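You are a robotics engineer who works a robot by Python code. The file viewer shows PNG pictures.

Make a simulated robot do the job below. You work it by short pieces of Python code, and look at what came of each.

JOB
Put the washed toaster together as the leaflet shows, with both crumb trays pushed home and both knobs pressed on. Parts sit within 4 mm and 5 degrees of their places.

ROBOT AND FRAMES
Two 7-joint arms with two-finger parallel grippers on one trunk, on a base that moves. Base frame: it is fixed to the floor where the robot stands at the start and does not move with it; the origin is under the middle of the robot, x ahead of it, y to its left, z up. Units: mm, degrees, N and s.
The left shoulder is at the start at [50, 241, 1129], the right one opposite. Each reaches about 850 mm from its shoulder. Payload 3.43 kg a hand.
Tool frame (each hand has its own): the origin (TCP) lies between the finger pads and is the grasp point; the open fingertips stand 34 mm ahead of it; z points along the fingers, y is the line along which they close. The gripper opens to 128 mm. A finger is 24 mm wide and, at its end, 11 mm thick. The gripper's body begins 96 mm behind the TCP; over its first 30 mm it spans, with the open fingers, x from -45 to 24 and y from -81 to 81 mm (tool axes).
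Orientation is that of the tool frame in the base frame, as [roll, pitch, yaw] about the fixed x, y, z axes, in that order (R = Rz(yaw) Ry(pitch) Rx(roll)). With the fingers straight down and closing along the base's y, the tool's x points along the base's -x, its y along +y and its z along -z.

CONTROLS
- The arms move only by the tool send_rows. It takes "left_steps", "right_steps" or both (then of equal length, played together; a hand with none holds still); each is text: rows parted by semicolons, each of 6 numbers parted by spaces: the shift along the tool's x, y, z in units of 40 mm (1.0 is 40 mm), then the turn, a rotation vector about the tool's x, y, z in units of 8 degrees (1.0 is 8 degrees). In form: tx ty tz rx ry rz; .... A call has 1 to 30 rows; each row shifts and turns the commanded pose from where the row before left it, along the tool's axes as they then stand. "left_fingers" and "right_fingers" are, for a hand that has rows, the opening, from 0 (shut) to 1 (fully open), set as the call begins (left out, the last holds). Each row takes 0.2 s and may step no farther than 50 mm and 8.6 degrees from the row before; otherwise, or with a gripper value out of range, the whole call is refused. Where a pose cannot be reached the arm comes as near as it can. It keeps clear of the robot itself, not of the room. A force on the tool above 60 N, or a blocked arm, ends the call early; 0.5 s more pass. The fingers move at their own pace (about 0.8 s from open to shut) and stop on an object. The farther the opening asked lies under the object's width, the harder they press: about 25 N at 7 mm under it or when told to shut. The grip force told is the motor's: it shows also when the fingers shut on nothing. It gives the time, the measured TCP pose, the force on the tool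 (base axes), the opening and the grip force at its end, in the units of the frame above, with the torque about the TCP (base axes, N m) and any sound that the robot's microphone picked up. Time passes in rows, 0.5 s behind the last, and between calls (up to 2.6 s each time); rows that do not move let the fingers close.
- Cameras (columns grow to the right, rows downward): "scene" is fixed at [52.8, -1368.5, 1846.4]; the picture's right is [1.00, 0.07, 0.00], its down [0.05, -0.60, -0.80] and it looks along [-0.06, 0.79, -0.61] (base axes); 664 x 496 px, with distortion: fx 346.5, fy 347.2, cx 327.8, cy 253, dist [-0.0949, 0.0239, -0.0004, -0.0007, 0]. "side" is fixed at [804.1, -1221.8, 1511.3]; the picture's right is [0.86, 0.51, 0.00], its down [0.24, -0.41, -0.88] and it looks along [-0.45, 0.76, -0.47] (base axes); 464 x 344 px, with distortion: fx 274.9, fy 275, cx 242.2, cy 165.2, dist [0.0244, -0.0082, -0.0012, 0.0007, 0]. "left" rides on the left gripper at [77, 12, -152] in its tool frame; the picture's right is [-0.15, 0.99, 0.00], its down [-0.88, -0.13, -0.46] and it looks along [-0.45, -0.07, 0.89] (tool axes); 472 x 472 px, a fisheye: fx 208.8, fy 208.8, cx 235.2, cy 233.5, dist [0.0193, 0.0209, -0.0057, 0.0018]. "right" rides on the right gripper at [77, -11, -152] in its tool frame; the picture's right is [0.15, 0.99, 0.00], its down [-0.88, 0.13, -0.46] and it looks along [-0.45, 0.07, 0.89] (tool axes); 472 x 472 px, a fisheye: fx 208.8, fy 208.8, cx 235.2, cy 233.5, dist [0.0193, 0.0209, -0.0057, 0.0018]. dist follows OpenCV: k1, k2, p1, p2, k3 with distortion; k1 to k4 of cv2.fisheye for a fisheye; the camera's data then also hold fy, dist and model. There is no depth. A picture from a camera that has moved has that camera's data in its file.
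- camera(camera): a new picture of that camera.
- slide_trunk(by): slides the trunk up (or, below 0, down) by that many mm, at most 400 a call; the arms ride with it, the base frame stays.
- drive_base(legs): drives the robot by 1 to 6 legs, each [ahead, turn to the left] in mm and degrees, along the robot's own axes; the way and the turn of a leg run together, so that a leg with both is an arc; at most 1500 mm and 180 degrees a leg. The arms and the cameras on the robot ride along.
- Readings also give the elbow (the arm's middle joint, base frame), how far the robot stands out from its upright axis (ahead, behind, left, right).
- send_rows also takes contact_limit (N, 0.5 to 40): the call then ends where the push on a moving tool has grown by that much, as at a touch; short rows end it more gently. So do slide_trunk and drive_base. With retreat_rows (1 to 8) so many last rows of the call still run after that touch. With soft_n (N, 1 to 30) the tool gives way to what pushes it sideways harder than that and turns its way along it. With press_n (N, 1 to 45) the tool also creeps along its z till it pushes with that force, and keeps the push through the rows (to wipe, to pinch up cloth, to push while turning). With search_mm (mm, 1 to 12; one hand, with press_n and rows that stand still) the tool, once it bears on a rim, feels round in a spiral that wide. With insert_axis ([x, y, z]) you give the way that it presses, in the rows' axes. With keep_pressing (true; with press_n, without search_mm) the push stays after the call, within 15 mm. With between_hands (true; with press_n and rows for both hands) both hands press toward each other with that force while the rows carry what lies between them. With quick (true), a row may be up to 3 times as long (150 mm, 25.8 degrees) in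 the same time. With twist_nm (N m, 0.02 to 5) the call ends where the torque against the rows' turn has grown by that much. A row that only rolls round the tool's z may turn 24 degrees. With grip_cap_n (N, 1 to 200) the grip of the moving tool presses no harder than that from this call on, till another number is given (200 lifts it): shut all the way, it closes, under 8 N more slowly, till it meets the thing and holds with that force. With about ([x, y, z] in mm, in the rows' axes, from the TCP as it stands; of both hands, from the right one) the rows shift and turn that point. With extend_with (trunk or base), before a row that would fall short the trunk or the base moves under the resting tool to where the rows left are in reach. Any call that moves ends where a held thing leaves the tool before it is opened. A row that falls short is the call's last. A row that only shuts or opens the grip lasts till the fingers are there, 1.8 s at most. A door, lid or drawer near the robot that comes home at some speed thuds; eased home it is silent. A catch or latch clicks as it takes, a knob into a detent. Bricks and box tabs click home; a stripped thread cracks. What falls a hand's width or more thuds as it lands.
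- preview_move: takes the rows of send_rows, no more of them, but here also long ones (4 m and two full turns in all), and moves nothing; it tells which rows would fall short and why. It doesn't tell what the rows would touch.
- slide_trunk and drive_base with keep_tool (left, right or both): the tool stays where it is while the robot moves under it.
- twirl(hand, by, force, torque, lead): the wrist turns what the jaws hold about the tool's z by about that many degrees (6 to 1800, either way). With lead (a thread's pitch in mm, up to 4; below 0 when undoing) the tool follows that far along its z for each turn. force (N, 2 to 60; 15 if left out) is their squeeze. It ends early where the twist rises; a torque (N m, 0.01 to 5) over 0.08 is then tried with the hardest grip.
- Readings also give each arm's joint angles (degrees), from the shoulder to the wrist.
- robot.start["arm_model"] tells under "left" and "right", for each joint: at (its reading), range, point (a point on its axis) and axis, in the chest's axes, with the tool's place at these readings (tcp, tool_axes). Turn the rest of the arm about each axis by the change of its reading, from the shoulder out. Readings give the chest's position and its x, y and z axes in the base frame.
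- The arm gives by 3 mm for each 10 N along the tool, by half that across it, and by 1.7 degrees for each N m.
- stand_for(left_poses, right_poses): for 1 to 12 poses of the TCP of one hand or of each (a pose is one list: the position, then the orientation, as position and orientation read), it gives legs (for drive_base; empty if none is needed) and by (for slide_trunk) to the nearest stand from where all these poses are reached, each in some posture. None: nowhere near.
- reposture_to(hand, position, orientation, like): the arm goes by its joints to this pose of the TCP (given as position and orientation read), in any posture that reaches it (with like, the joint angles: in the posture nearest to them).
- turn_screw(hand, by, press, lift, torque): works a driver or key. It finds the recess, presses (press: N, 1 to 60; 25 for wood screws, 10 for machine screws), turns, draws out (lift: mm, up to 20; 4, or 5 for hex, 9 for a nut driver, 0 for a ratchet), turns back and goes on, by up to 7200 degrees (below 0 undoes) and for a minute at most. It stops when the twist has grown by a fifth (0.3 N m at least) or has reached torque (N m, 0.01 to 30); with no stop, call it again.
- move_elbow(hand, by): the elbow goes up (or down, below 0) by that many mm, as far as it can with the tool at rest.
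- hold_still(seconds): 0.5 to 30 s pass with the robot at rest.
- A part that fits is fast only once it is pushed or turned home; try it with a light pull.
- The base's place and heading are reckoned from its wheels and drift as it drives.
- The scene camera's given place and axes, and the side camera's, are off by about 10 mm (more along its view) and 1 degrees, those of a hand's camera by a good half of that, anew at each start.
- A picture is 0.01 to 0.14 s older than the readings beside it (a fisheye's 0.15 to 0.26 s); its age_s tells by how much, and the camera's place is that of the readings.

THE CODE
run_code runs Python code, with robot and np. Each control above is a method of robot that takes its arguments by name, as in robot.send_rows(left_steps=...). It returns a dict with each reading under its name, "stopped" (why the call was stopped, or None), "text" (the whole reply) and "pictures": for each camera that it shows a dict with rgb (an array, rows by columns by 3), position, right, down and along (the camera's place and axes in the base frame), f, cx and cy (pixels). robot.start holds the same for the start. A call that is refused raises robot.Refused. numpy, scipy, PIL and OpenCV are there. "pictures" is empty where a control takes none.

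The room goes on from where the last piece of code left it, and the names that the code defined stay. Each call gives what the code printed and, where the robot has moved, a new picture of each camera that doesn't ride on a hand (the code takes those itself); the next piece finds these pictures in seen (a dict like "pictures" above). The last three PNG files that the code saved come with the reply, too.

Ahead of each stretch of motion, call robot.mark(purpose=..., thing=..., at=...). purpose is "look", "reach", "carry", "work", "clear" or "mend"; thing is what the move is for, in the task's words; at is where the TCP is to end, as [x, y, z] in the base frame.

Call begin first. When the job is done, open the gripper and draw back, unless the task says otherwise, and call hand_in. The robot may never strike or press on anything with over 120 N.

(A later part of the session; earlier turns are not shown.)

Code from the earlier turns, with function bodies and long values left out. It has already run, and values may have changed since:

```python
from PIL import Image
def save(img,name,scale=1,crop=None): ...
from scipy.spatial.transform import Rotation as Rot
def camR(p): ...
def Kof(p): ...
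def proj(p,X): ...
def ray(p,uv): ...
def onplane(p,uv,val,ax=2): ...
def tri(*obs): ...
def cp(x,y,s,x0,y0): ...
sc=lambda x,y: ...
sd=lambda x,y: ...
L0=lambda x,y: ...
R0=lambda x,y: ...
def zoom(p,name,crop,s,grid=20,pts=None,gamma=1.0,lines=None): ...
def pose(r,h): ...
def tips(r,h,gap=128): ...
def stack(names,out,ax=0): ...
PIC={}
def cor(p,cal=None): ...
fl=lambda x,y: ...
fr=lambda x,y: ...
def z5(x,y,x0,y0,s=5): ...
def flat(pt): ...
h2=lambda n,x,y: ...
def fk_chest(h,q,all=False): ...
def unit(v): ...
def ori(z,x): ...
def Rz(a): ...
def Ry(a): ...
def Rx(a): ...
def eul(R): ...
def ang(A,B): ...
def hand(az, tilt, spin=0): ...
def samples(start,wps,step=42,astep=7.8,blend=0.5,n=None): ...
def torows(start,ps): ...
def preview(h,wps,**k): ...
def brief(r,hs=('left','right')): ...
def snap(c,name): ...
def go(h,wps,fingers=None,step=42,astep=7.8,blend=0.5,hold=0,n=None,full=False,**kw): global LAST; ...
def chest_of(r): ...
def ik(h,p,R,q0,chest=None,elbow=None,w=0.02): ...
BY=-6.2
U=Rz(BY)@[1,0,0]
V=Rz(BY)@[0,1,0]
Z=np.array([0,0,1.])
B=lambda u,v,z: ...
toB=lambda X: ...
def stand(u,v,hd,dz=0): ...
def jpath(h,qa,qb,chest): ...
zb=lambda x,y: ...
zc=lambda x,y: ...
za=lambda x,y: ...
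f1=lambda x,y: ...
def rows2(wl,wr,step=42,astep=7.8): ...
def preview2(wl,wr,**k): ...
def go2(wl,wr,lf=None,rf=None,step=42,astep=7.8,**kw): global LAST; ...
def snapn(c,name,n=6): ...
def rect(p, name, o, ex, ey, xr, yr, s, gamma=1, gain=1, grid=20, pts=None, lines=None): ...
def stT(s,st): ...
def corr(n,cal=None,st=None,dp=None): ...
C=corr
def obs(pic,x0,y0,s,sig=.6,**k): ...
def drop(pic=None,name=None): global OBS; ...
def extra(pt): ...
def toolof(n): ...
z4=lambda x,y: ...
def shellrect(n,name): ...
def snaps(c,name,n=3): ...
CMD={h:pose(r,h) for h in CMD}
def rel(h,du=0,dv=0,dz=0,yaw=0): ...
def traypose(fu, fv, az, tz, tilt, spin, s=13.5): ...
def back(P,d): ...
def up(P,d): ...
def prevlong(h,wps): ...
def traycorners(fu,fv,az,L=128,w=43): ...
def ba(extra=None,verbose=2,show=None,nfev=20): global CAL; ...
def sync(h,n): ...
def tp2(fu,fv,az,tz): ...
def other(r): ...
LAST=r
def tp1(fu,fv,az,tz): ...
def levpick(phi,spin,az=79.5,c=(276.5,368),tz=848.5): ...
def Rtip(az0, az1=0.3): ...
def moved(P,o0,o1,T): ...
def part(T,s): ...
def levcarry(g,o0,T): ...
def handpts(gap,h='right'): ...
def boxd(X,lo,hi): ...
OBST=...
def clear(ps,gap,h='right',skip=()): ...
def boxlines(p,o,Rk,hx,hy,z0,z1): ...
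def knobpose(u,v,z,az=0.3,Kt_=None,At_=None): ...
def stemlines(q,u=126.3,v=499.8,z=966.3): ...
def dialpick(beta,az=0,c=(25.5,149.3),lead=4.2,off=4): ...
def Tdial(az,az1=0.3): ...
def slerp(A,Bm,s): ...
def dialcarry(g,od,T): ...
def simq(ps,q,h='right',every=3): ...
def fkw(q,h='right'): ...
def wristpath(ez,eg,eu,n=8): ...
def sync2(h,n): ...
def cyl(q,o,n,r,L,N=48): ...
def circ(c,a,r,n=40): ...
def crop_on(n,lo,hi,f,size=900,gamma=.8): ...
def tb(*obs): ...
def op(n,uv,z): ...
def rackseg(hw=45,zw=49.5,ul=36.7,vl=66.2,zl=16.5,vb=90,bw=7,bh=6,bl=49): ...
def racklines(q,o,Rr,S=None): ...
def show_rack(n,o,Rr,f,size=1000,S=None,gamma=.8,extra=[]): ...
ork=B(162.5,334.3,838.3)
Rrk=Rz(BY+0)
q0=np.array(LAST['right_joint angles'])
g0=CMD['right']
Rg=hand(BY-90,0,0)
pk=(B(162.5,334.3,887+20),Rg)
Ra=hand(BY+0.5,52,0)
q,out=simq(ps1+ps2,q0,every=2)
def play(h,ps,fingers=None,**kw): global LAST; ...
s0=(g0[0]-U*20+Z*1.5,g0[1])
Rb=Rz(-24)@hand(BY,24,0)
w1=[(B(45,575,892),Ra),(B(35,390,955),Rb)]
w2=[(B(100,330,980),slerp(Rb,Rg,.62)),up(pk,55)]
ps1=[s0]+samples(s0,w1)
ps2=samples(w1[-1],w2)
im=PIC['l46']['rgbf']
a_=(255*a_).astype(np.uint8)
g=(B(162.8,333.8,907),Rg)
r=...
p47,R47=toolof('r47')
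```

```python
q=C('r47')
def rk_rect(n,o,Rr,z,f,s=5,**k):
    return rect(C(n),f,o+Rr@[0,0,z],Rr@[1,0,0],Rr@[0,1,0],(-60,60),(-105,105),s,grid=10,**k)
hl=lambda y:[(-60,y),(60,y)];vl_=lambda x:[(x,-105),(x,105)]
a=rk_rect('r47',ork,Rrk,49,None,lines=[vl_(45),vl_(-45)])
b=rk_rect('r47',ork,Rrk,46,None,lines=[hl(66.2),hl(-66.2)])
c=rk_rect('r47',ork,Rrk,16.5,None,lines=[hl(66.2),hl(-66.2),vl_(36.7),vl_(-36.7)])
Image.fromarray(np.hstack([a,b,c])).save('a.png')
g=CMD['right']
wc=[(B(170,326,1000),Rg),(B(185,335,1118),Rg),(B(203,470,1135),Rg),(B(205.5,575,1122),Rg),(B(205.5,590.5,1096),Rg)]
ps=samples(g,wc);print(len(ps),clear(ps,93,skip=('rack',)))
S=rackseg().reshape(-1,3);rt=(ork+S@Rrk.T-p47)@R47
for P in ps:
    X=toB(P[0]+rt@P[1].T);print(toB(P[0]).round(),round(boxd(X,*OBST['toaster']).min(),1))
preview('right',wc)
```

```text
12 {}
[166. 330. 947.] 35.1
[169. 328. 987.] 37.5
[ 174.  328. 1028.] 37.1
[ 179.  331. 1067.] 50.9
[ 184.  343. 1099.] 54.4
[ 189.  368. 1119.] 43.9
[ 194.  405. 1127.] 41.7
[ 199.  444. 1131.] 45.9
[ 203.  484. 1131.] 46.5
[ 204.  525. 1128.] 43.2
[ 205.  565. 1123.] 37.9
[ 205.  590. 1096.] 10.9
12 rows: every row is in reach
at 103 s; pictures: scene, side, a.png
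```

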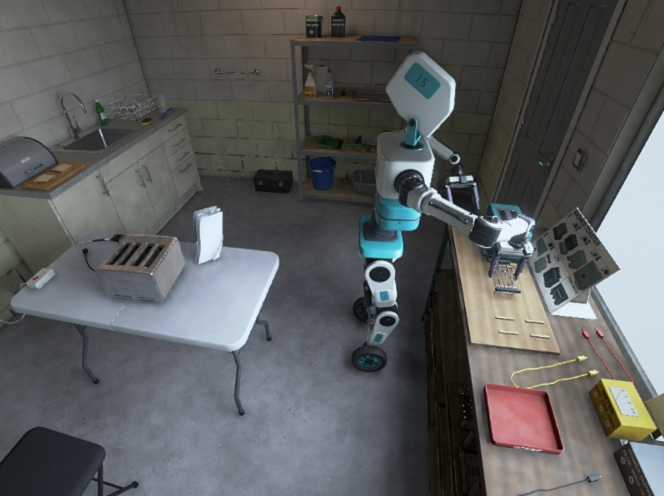

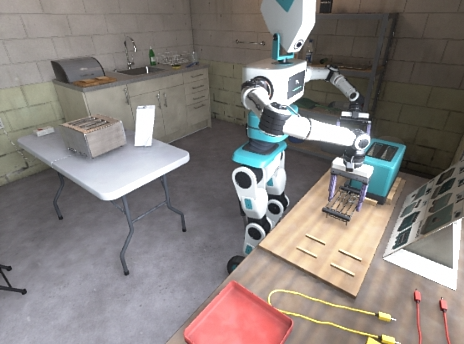

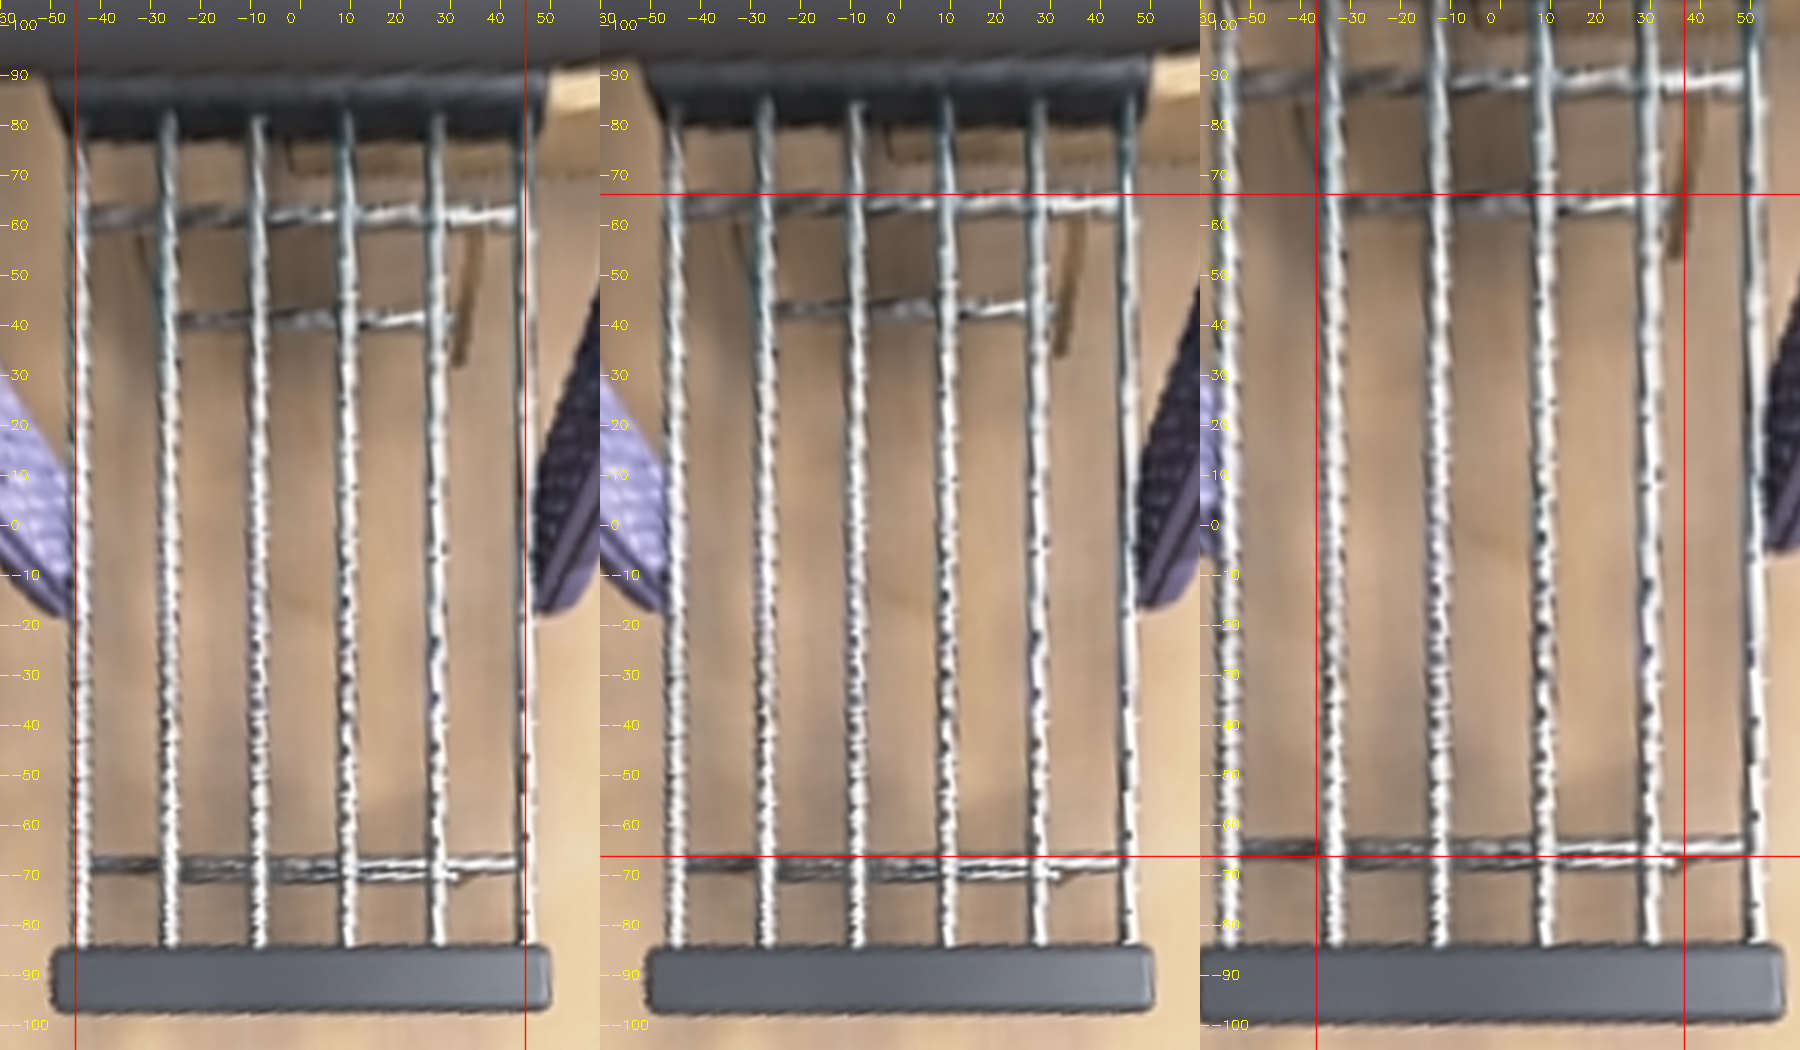

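```python
ork2=B(163.2,332.7,838.3);Rrk2=Rz(BY+0.2)
rk_t=R47.T@(ork2-p47);rk_R=R47.T@Rrk2
print(rk_t,Rot.from_matrix(R47.T@Rg).as_rotvec(degrees=True))
sync2('right','r47');g=CMD['right']
Rp=Rz(0.1)@g[1]
tgt=B(205.5,590.5,1015.3+15)-Rp@rk_t
wc=[(B(170,326,1000),g[1]),(B(185,335,1118),g[1]),(B(203,470,1137),Rp),(B(205.5,575,1126),Rp),(tgt,Rp)]
robot.mark(purpose='carry',thing='warming rack',at=[float(x) for x in tgt])
r=go('right',wc,step=36,hold=2);other(r)
snaps('right','r48',8)
p48,R48=toolof('r48');print(toB(p48),toB(pose(r,'right')[0]),toB(tgt))
o=p48+R48@rk_t;Rr=R48@rk_R;print(toB(o),Rot.from_matrix(Rz(-BY)@Rr).as_rotvec(degrees=True))
zoom(PIC['r48']['rgbf'].astype(np.uint8),'a.png',(150,80,340,310),5,10,gamma=.7)
show_rack('r48',o,Rr,'b.png',gamma=.7)
rect(C('r48'),'c.png',B(0,0,1015.3),U,V,(150,260),(490,690),6,gamma=.7,grid=10)
```

```text
[ 0.87645555 -0.01939573 68.75167406] [-0.50316223 -0.0419462   0.23973329]
t 106.3 stopped: None []
right [772.5, -39.2, 1101.5] [-179.5, 0.0, -96.0] F [0.3, -0.1, -0.8] T [-0.01, -0.05, 0.0] gap 93.0 16.8 q [104.9, 7.9, -95.2, 59.9, -76.1, 94.5, 148.0] elbow [572.2, -260.8, 1306.9]
   off cmd [ 1.  -0.   2.5] 0.12
['t: 106.3'] {'left_mean force': [-0.06, 0.13, 0.05], 'right_mean force': [0.26, 0.77, -1.21]}
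[ 205.50839453  590.04147967 1101.63537625] [ 205.82349837  591.48844242 1101.5       ] [ 204.87376708  591.39877075 1099.04853657]
[ 206.24577065  589.1198715  1032.8882443 ] [ 0.00255004 -0.09141018  0.24840184]
at 106 s; pictures: scene, side, a.png, b.png, c.png
```

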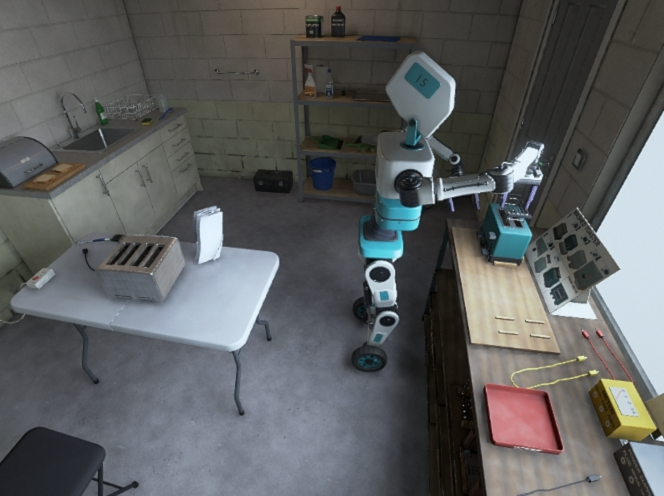

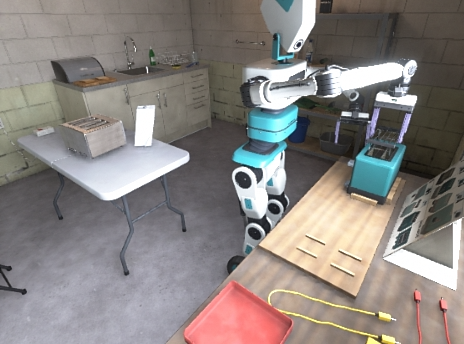

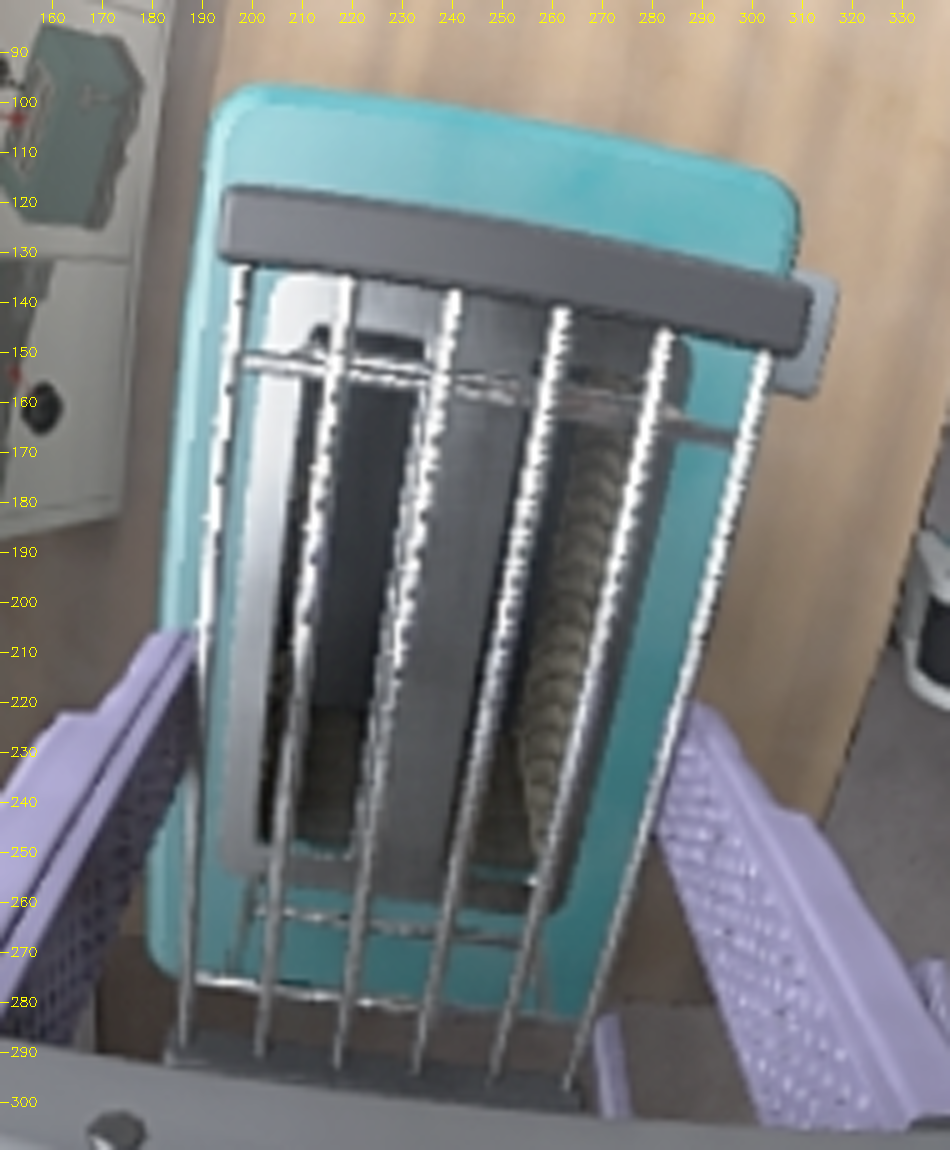

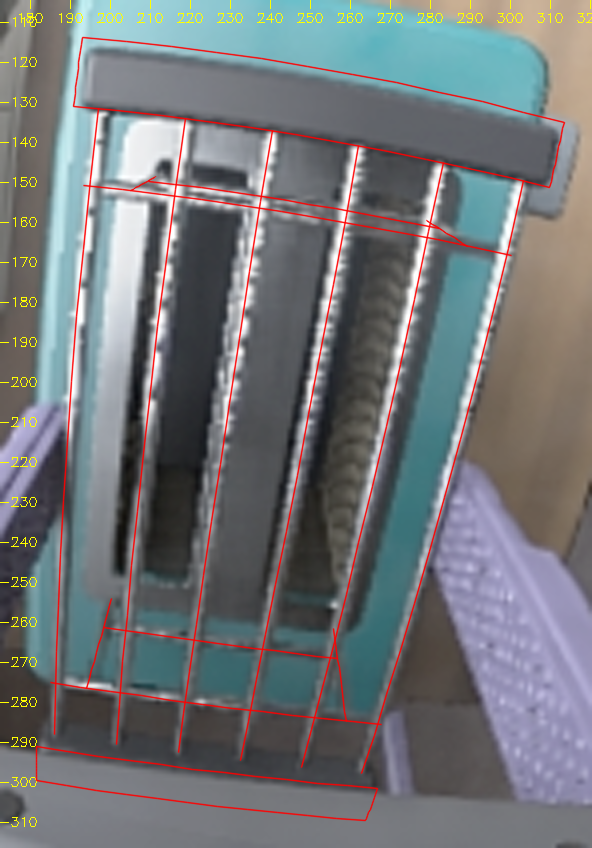

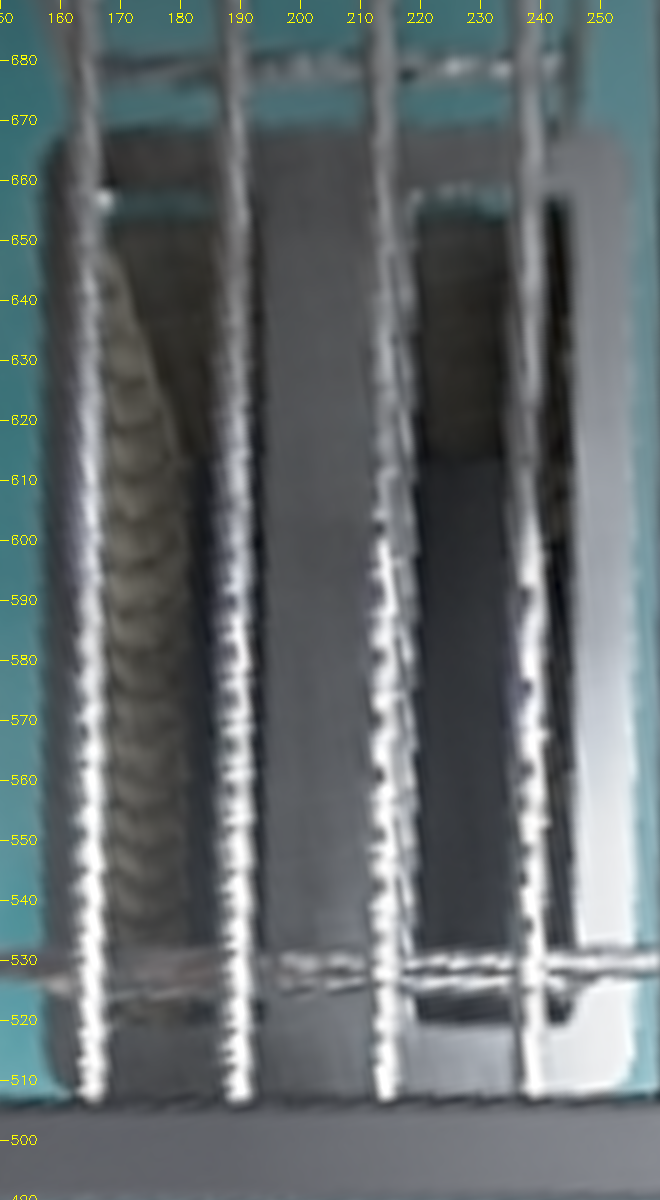

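```python
a=rk_rect('r48',o,Rr,49,None,lines=[vl_(45),vl_(-45)],gamma=.7)
b=rk_rect('r48',o,Rr,46,None,lines=[hl(66),hl(-66)],gamma=.7)
c=rk_rect('r48',o,Rr,1015.3-o[2],None,lines=[hl(69.5),hl(-69.5),vl_(39.3),vl_(-39.3),vl_(49.2),vl_(-49.2),hl(80),hl(-80)],gamma=.7)
Image.fromarray(np.hstack([a,b,c])).save('a.png')
print(np.abs(PIC['r48']['rgbf'][100:300,180:320]).shape)
d=np.hstack([PIC['r47']['rgbf'][105:185,185:325],PIC['r48']['rgbf'][105:185,185:325]]).astype(np.uint8)
zoom(d,'b.png',(0,0,280,80),6,0)
```

```text
(200, 140, 3)
at 106 s; pictures: a.png, b.png
```

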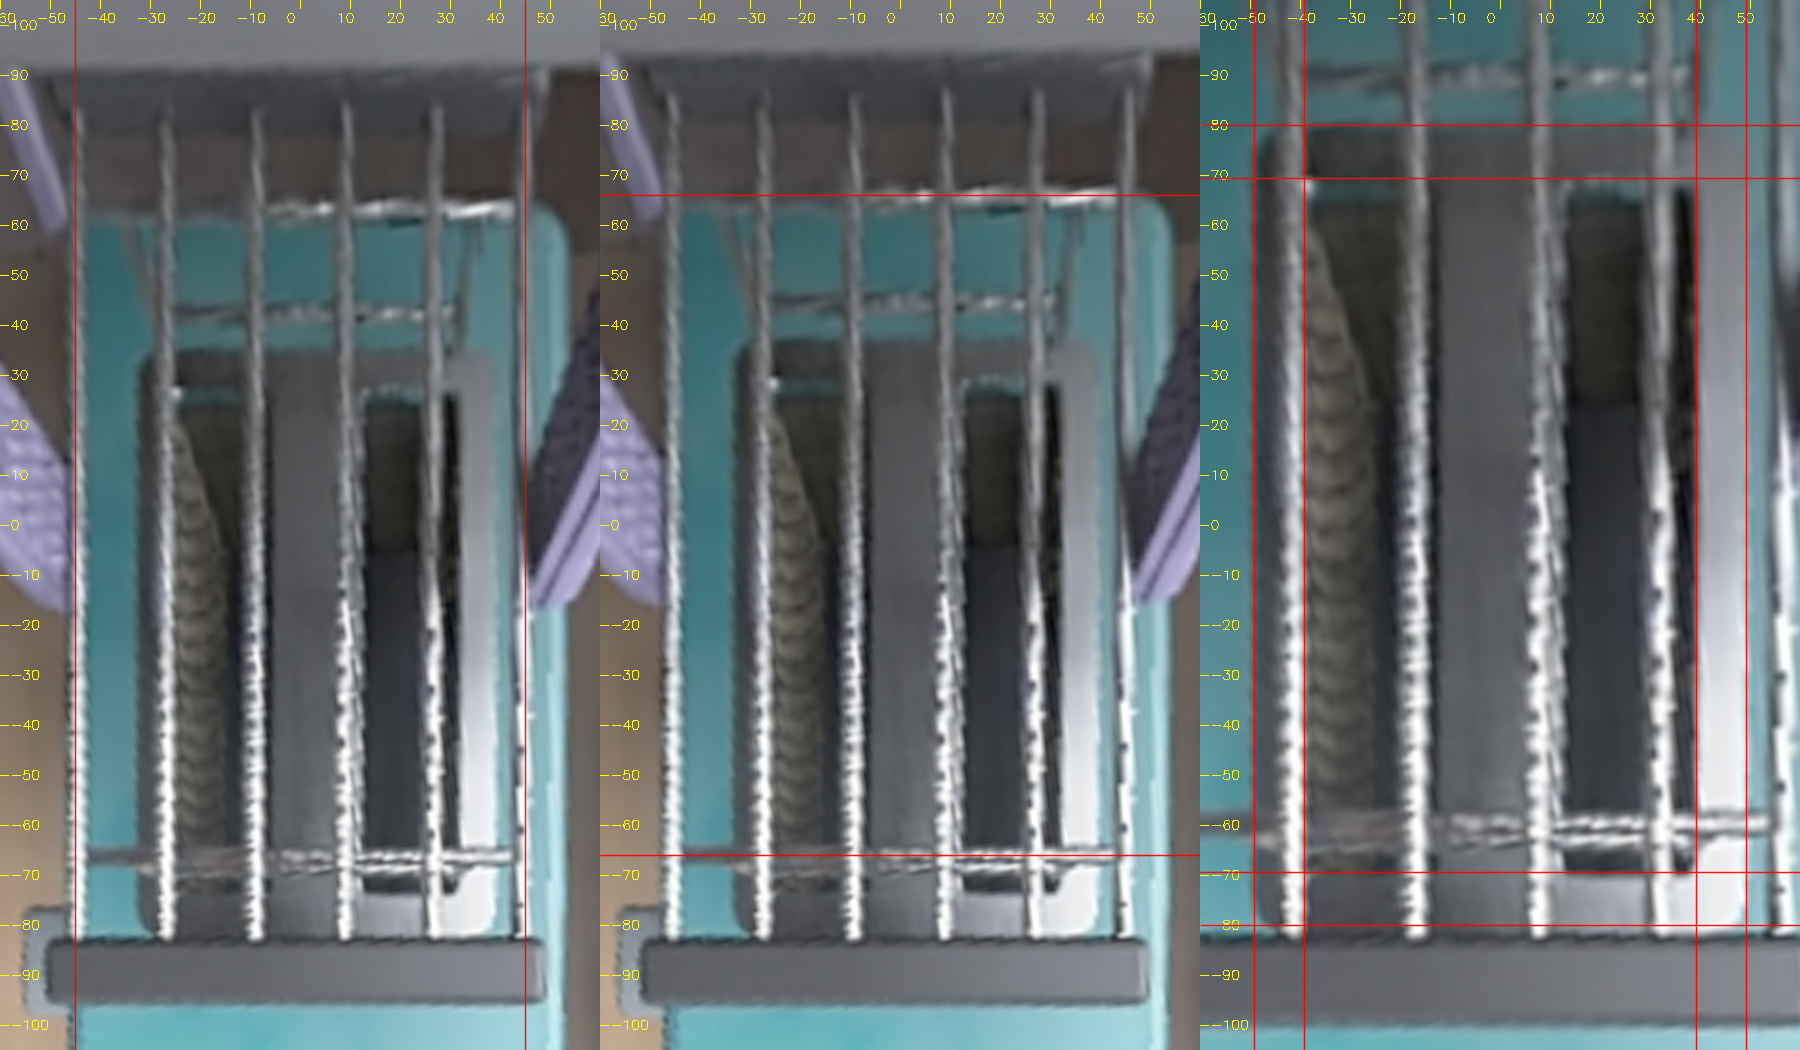

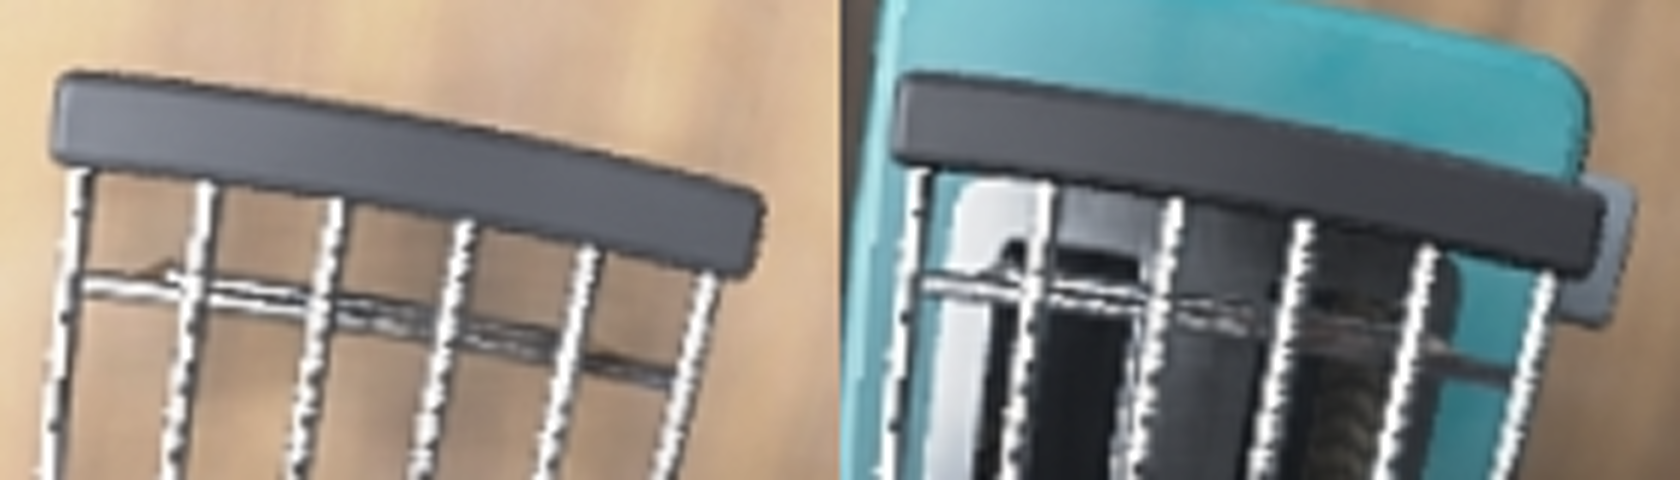

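```python
sync2('right','r48')
g=CMD['right'];z0=LAST['right_position'][2]
ds=[5,10,13.5,16,18.5,21,24,27,29.5,31.5,33.5,35.5,37]
ps=[(g[0]-Z*d-V*0.3,g[1]) for d in ds]
robot.mark(purpose='carry',thing='warming rack',at=[float(x) for x in g[0]-Z*33])
r=play('right',ps,contact_limit=4);other(r);print('went down',z0-r['right_position'][2])
snaps('right','r49',8)
p49,R49=toolof('r49');print(toB(p49),toB(pose(r,'right')[0]))
o=p49+R49@rk_t;Rr=R49@rk_R;print(toB(o),Rot.from_matrix(Rz(-BY)@Rr).as_rotvec(degrees=True))
zoom(PIC['r49']['rgbf'].astype(np.uint8),'a.png',(150,80,340,310),5,10,gamma=.7)
rect(C('r49'),'c.png',B(0,0,1015.3),U,V,(150,260),(490,690),6,gamma=.7,grid=10)
```

```text
t 109.2 stopped: stopped in row 12 (right hand): the force on the tool changed by as much as was asked; the commanded pose now lies on the row's line, as far along as the tool got []
right [773.0, -39.9, 1070.7] [-179.5, 0.0, -96.0] F [0.3, -0.5, 0.3] T [0.04, -0.01, 0.01] gap 93.0 16.6 q [103.2, 8.5, -98.1, 61.8, -76.1, 90.7, 148.6] elbow [573.5, -264.6, 1299.0]
   off cmd [0. 0. 0.] 0.0
['t: 109.2', "stopped in row 12 (right hand): the force on the tool changed by as much as was asked; the commanded pose now lies on the row's line, as far along as the tool got"] {}
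went down 30.799999999999955
[ 205.40572163  589.88303924 1071.3668392 ] [ 206.3961734   590.84653643 1070.7       ]
[ 206.01429443  588.97249191 1002.618299  ] [0.01175397 0.01628535 0.27595895]
at 109 s; pictures: scene, side, a.png, c.png
```

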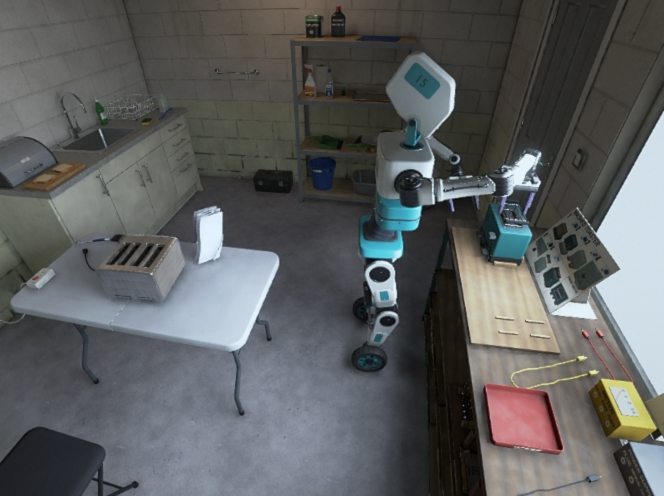

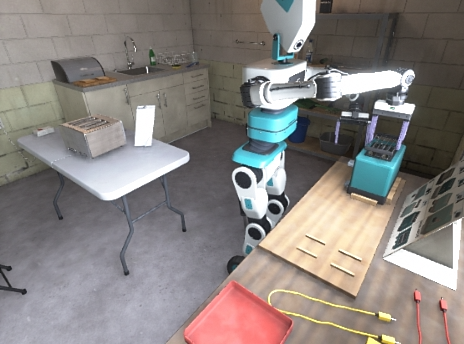

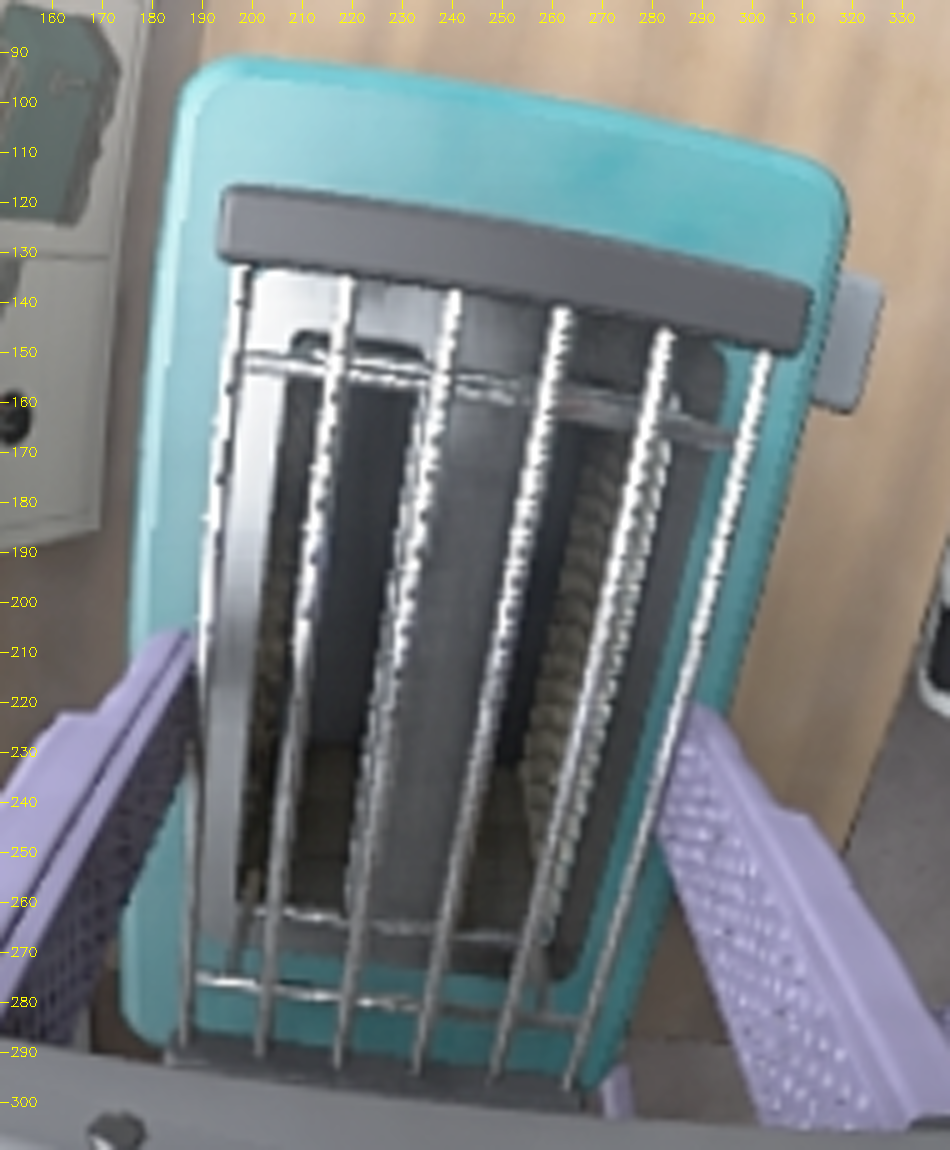

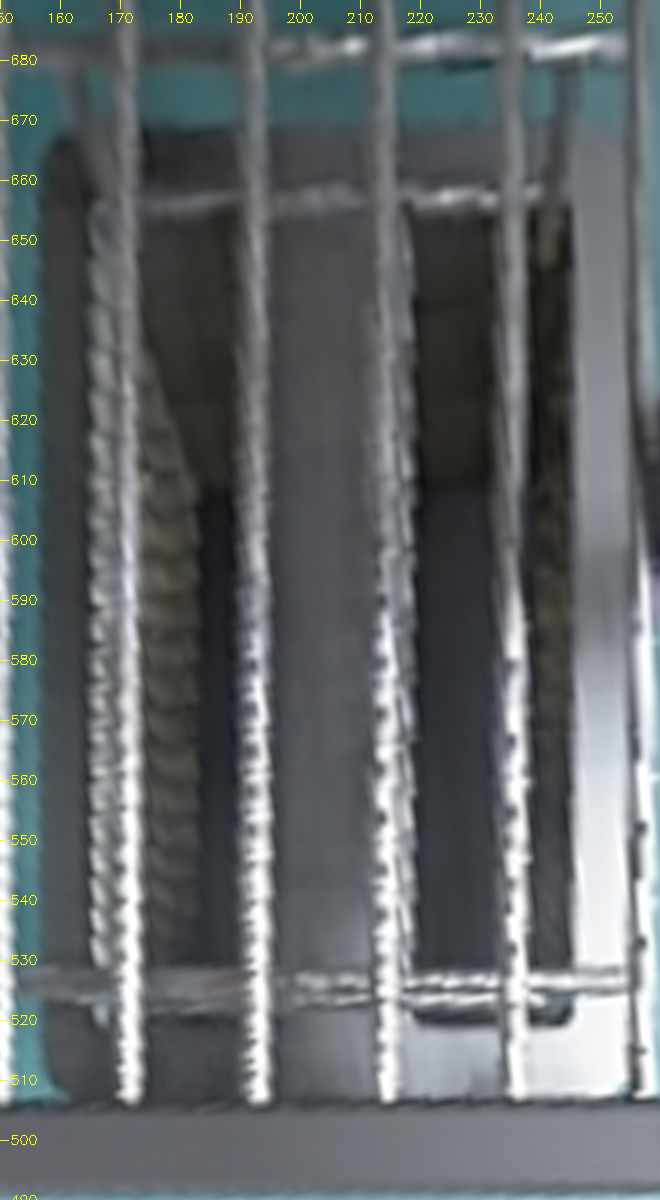

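```python
g=CMD['right']
robot.mark(purpose='clear',thing='warming rack',at=[float(x) for x in g[0]+Z*60])
r=play('right',[g],fingers=1.0,grip_cap_n=200);other(r)
if r['right_finger_gap']>110 and not r['stopped']:
    r=go('right',[up(g,60)],step=30,hold=1);other(r)
snaps('right','r50',8)
p50,R50=toolof('r50');print(toB(p50),toB(pose(r,'right')[0]))
o=B(206.2,588.8,1001.5);Rr=Rz(BY+0.25)
zoom(PIC['r50']['rgbf'].astype(np.uint8),'a.png',(150,80,340,310),5,10,gamma=.7)
a=rk_rect('r50',o,Rr,49,None,lines=[vl_(45),vl_(-45),hl(83),hl(-83)],gamma=.7)
b=rk_rect('r50',o,Rr,46,None,lines=[hl(66),hl(-66)],gamma=.7)
c=rk_rect('r50',o,Rr,1015.3-o[2],None,lines=[hl(69.5),hl(-69.5),vl_(39.3),vl_(-39.3),vl_(49.2),vl_(-49.2),hl(80),hl(-80)],gamma=.7)
Image.fromarray(np.hstack([a,b,c])).save('b.png')
print('left hand',clear([pose(r,'left')],128,'left',skip=('rack',)))
Pl,nf=handpts(128,'left');pl_,Rl=pose(r,'left');print(boxd(toB(pl_+Pl@Rl.T),*OBST['toaster']).min())
```

```text
t 110.2 stopped: None []
right [773.0, -39.9, 1070.6] [-179.5, 0.0, -96.0] F [0.1, 0.3, 0.6] T [-0.01, 0.01, 0.02] gap 127.7 0.0 q [103.2, 8.5, -98.1, 61.8, -76.1, 90.7, 148.6] elbow [573.5, -264.6, 1299.0]
   off cmd [ 0.   0.  -0.1] 0.0
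['t: 110.2'] {'left_mean force': [-0.24, -0.07, -0.01], 'right_mean force': [0.13, 0.35, 0.13]}
t 111.2 stopped: None []
right [770.8, -39.5, 1131.6] [-179.5, 0.0, -95.9] F [-0.5, 0.2, -0.3] T [0.02, -0.02, 0.01] gap 127.7 0.0 q [108.3, 7.0, -95.5, 57.3, -73.3, 96.8, 146.6] elbow [567.7, -258.0, 1323.8]
   off cmd [-2.2  0.4  0.9] 0.1
['t: 111.2'] {}
[ 203.9857757   590.50995458 1131.1042266 ] [ 204.16584154  591.00659823 1131.6       ]
left hand {}
46.054103449041854
at 111 s; pictures: scene, side, a.png, b.png
```

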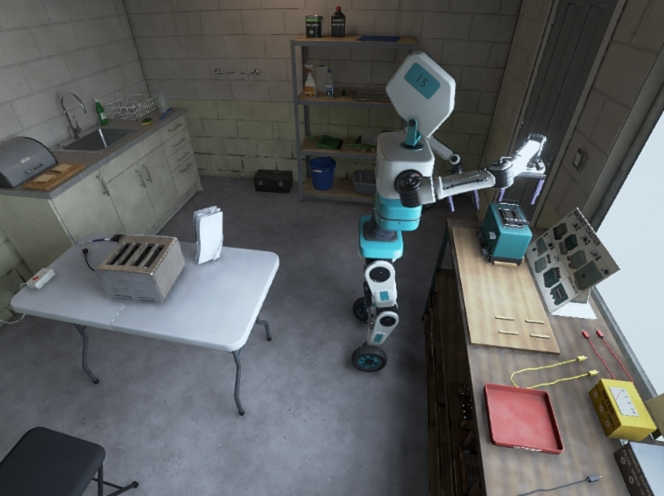

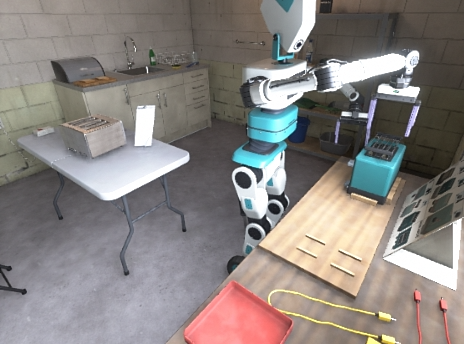

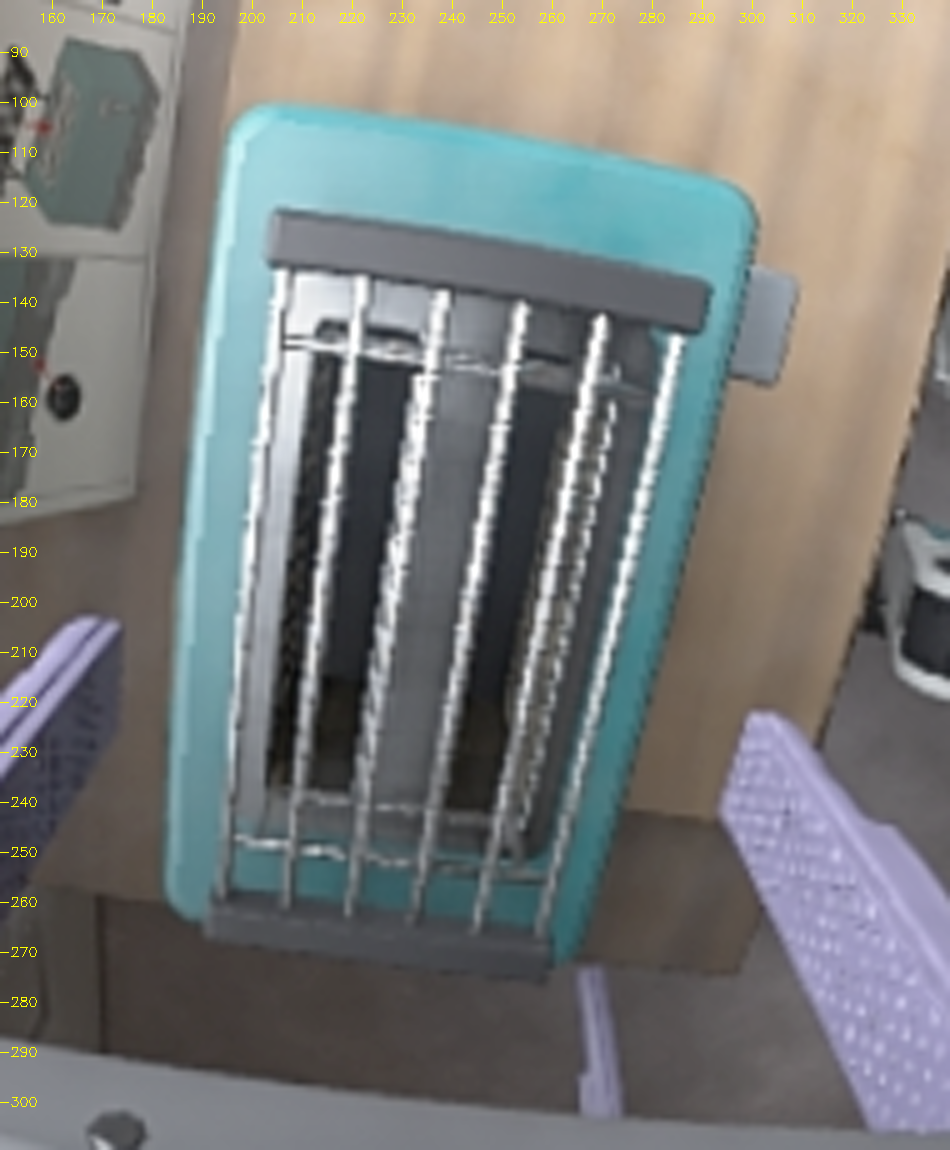

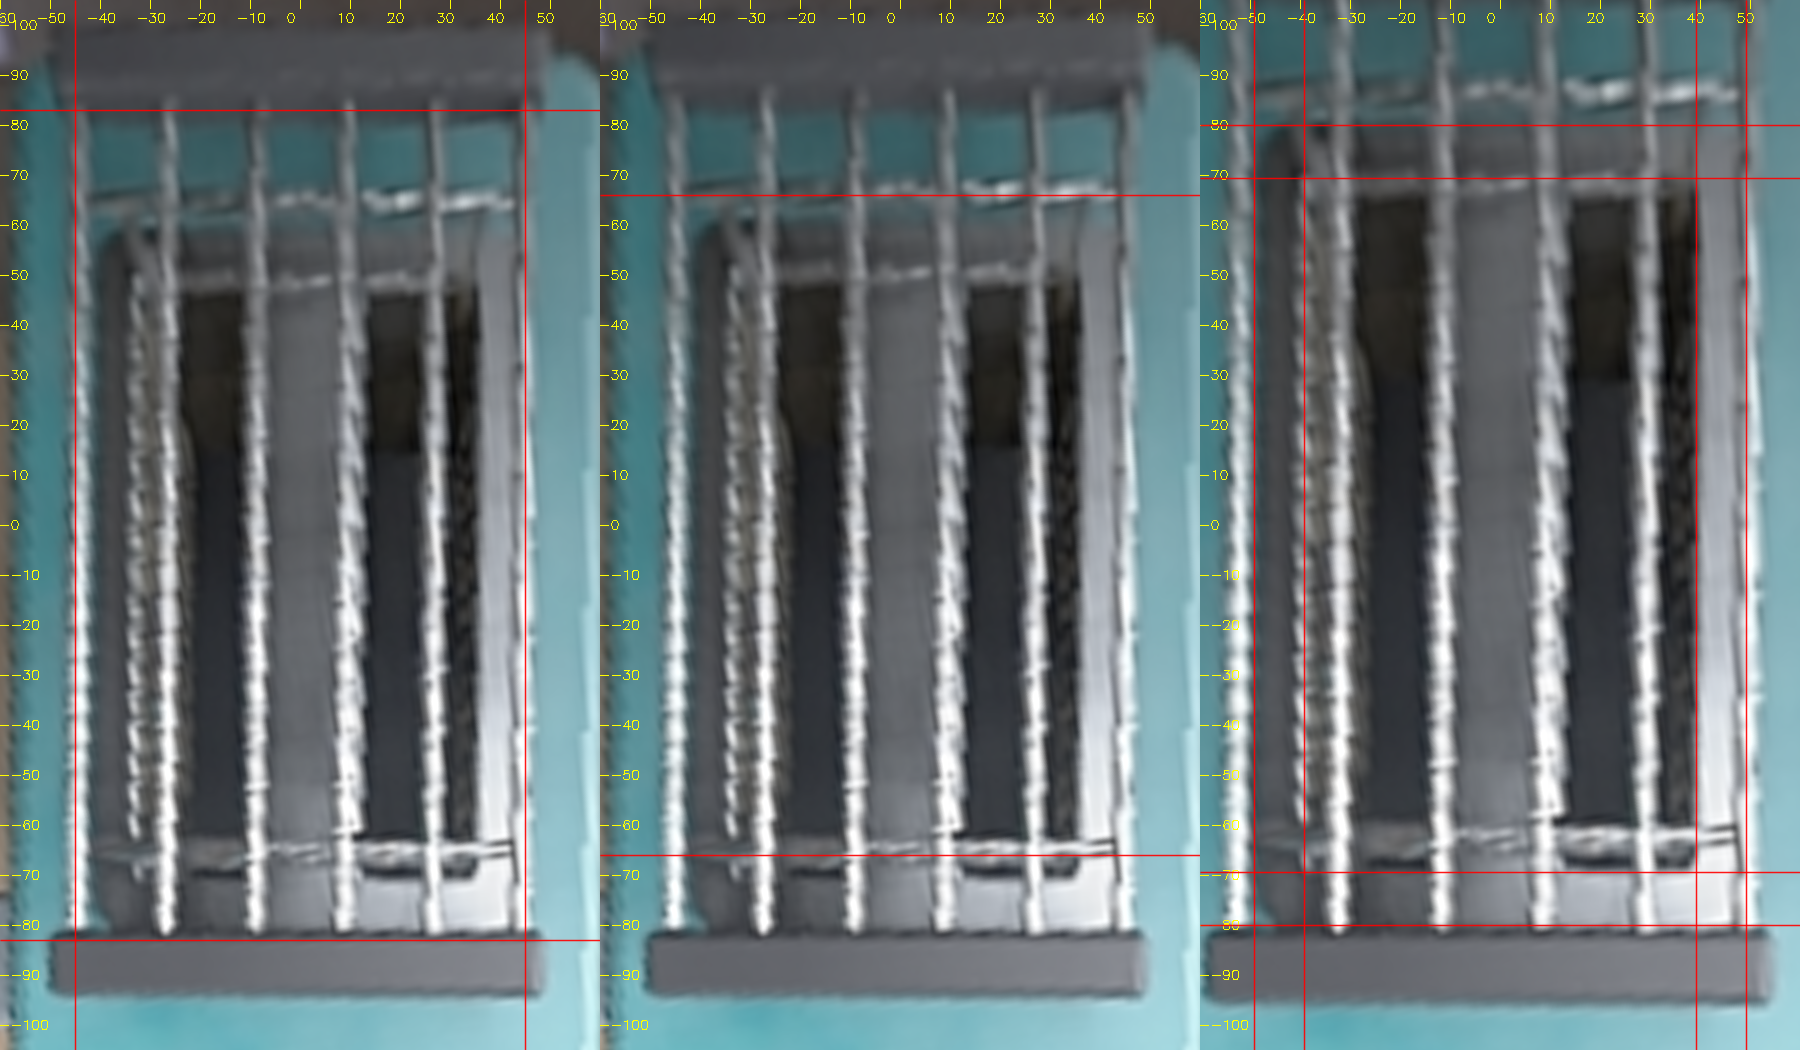

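```python
snaps('left','l50',8)
g=CMD['right'];CMD['left']=pose(LAST,'left');gl=CMD['left']
Re=Rz(-15)@g[1]
wr=[(B(110,545,1135),slerp(g[1],Re,.3)),(B(0,470,1060),Re)]
wl=[(gl[0]-U*55+V*25+Z*35,gl[1])]
pr=samples(g,wr,step=38);pl=samples(gl,wl,n=len(pr))
OBST['rack']=((156,492,1000),(256,686,1058))
print(clear(pr,128),clear(pl,128,'left'))
pr+=[pr[-1]];pl+=[pl[-1]]
kw=dict(right_steps=torows(g,pr),left_steps=torows(gl,pl))
pv=robot.preview_move(**kw);print(pv['text'])
if 'fall' not in pv['text'] and 'short' not in pv['text']:
    robot.mark(purpose='clear',thing='toaster',at=[float(x) for x in wr[-1][0]])
    r=robot.send_rows(**kw);LAST=r;CMD['right']=pr[-1];CMD['left']=pl[-1];brief(r,['left','right']);other(r)
    snaps('right','r51',8);snaps('left','l51',8)
    crop_on('r51',(105,455,838),(285,725,1060),'a.png',1100,gamma=.65)
    crop_on('l51',(105,455,838),(285,725,1060),'b.png',1000,gamma=.6)
    rect(C('r51'),'c.png',B(131,0,0),V,Z,(730,450),(830,1070),4,gamma=.6,gain=1.3,grid=10)
```

```text
{'toasterf': (41.8, 5), 'rackf': (22.9, 3)} {}
every row is in reach
t 113.2 stopped: None []
left [569.1, 185.8, 992.6] [179.6, 47.9, 102.0] F [-0.6, -0.2, -0.6] T [0.0, -0.04, 0.04] gap 128.4 0.2 q [73.1, 85.4, -89.7, 129.3, 115.6, -41.6, -53.4] elbow [313.0, 549.8, 1216.2]
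   off cmd [-0.4  0.5 -0.7] 0.0
right [555.6, -139.4, 1057.5] [-179.6, 0.0, -111.0] F [0.7, 0.2, -0.7] T [-0.01, -0.01, -0.02] gap 127.7 0.0 q [151.0, 21.1, -142.7, 127.3, -46.2, 49.4, 172.9] elbow [428.8, -339.5, 1478.8]
   off cmd [ 0.8 -1.7 -2.5] 0.1
['t: 113.2'] {}
at 113 s; pictures: scene, side, a.png, b.png, c.png
```

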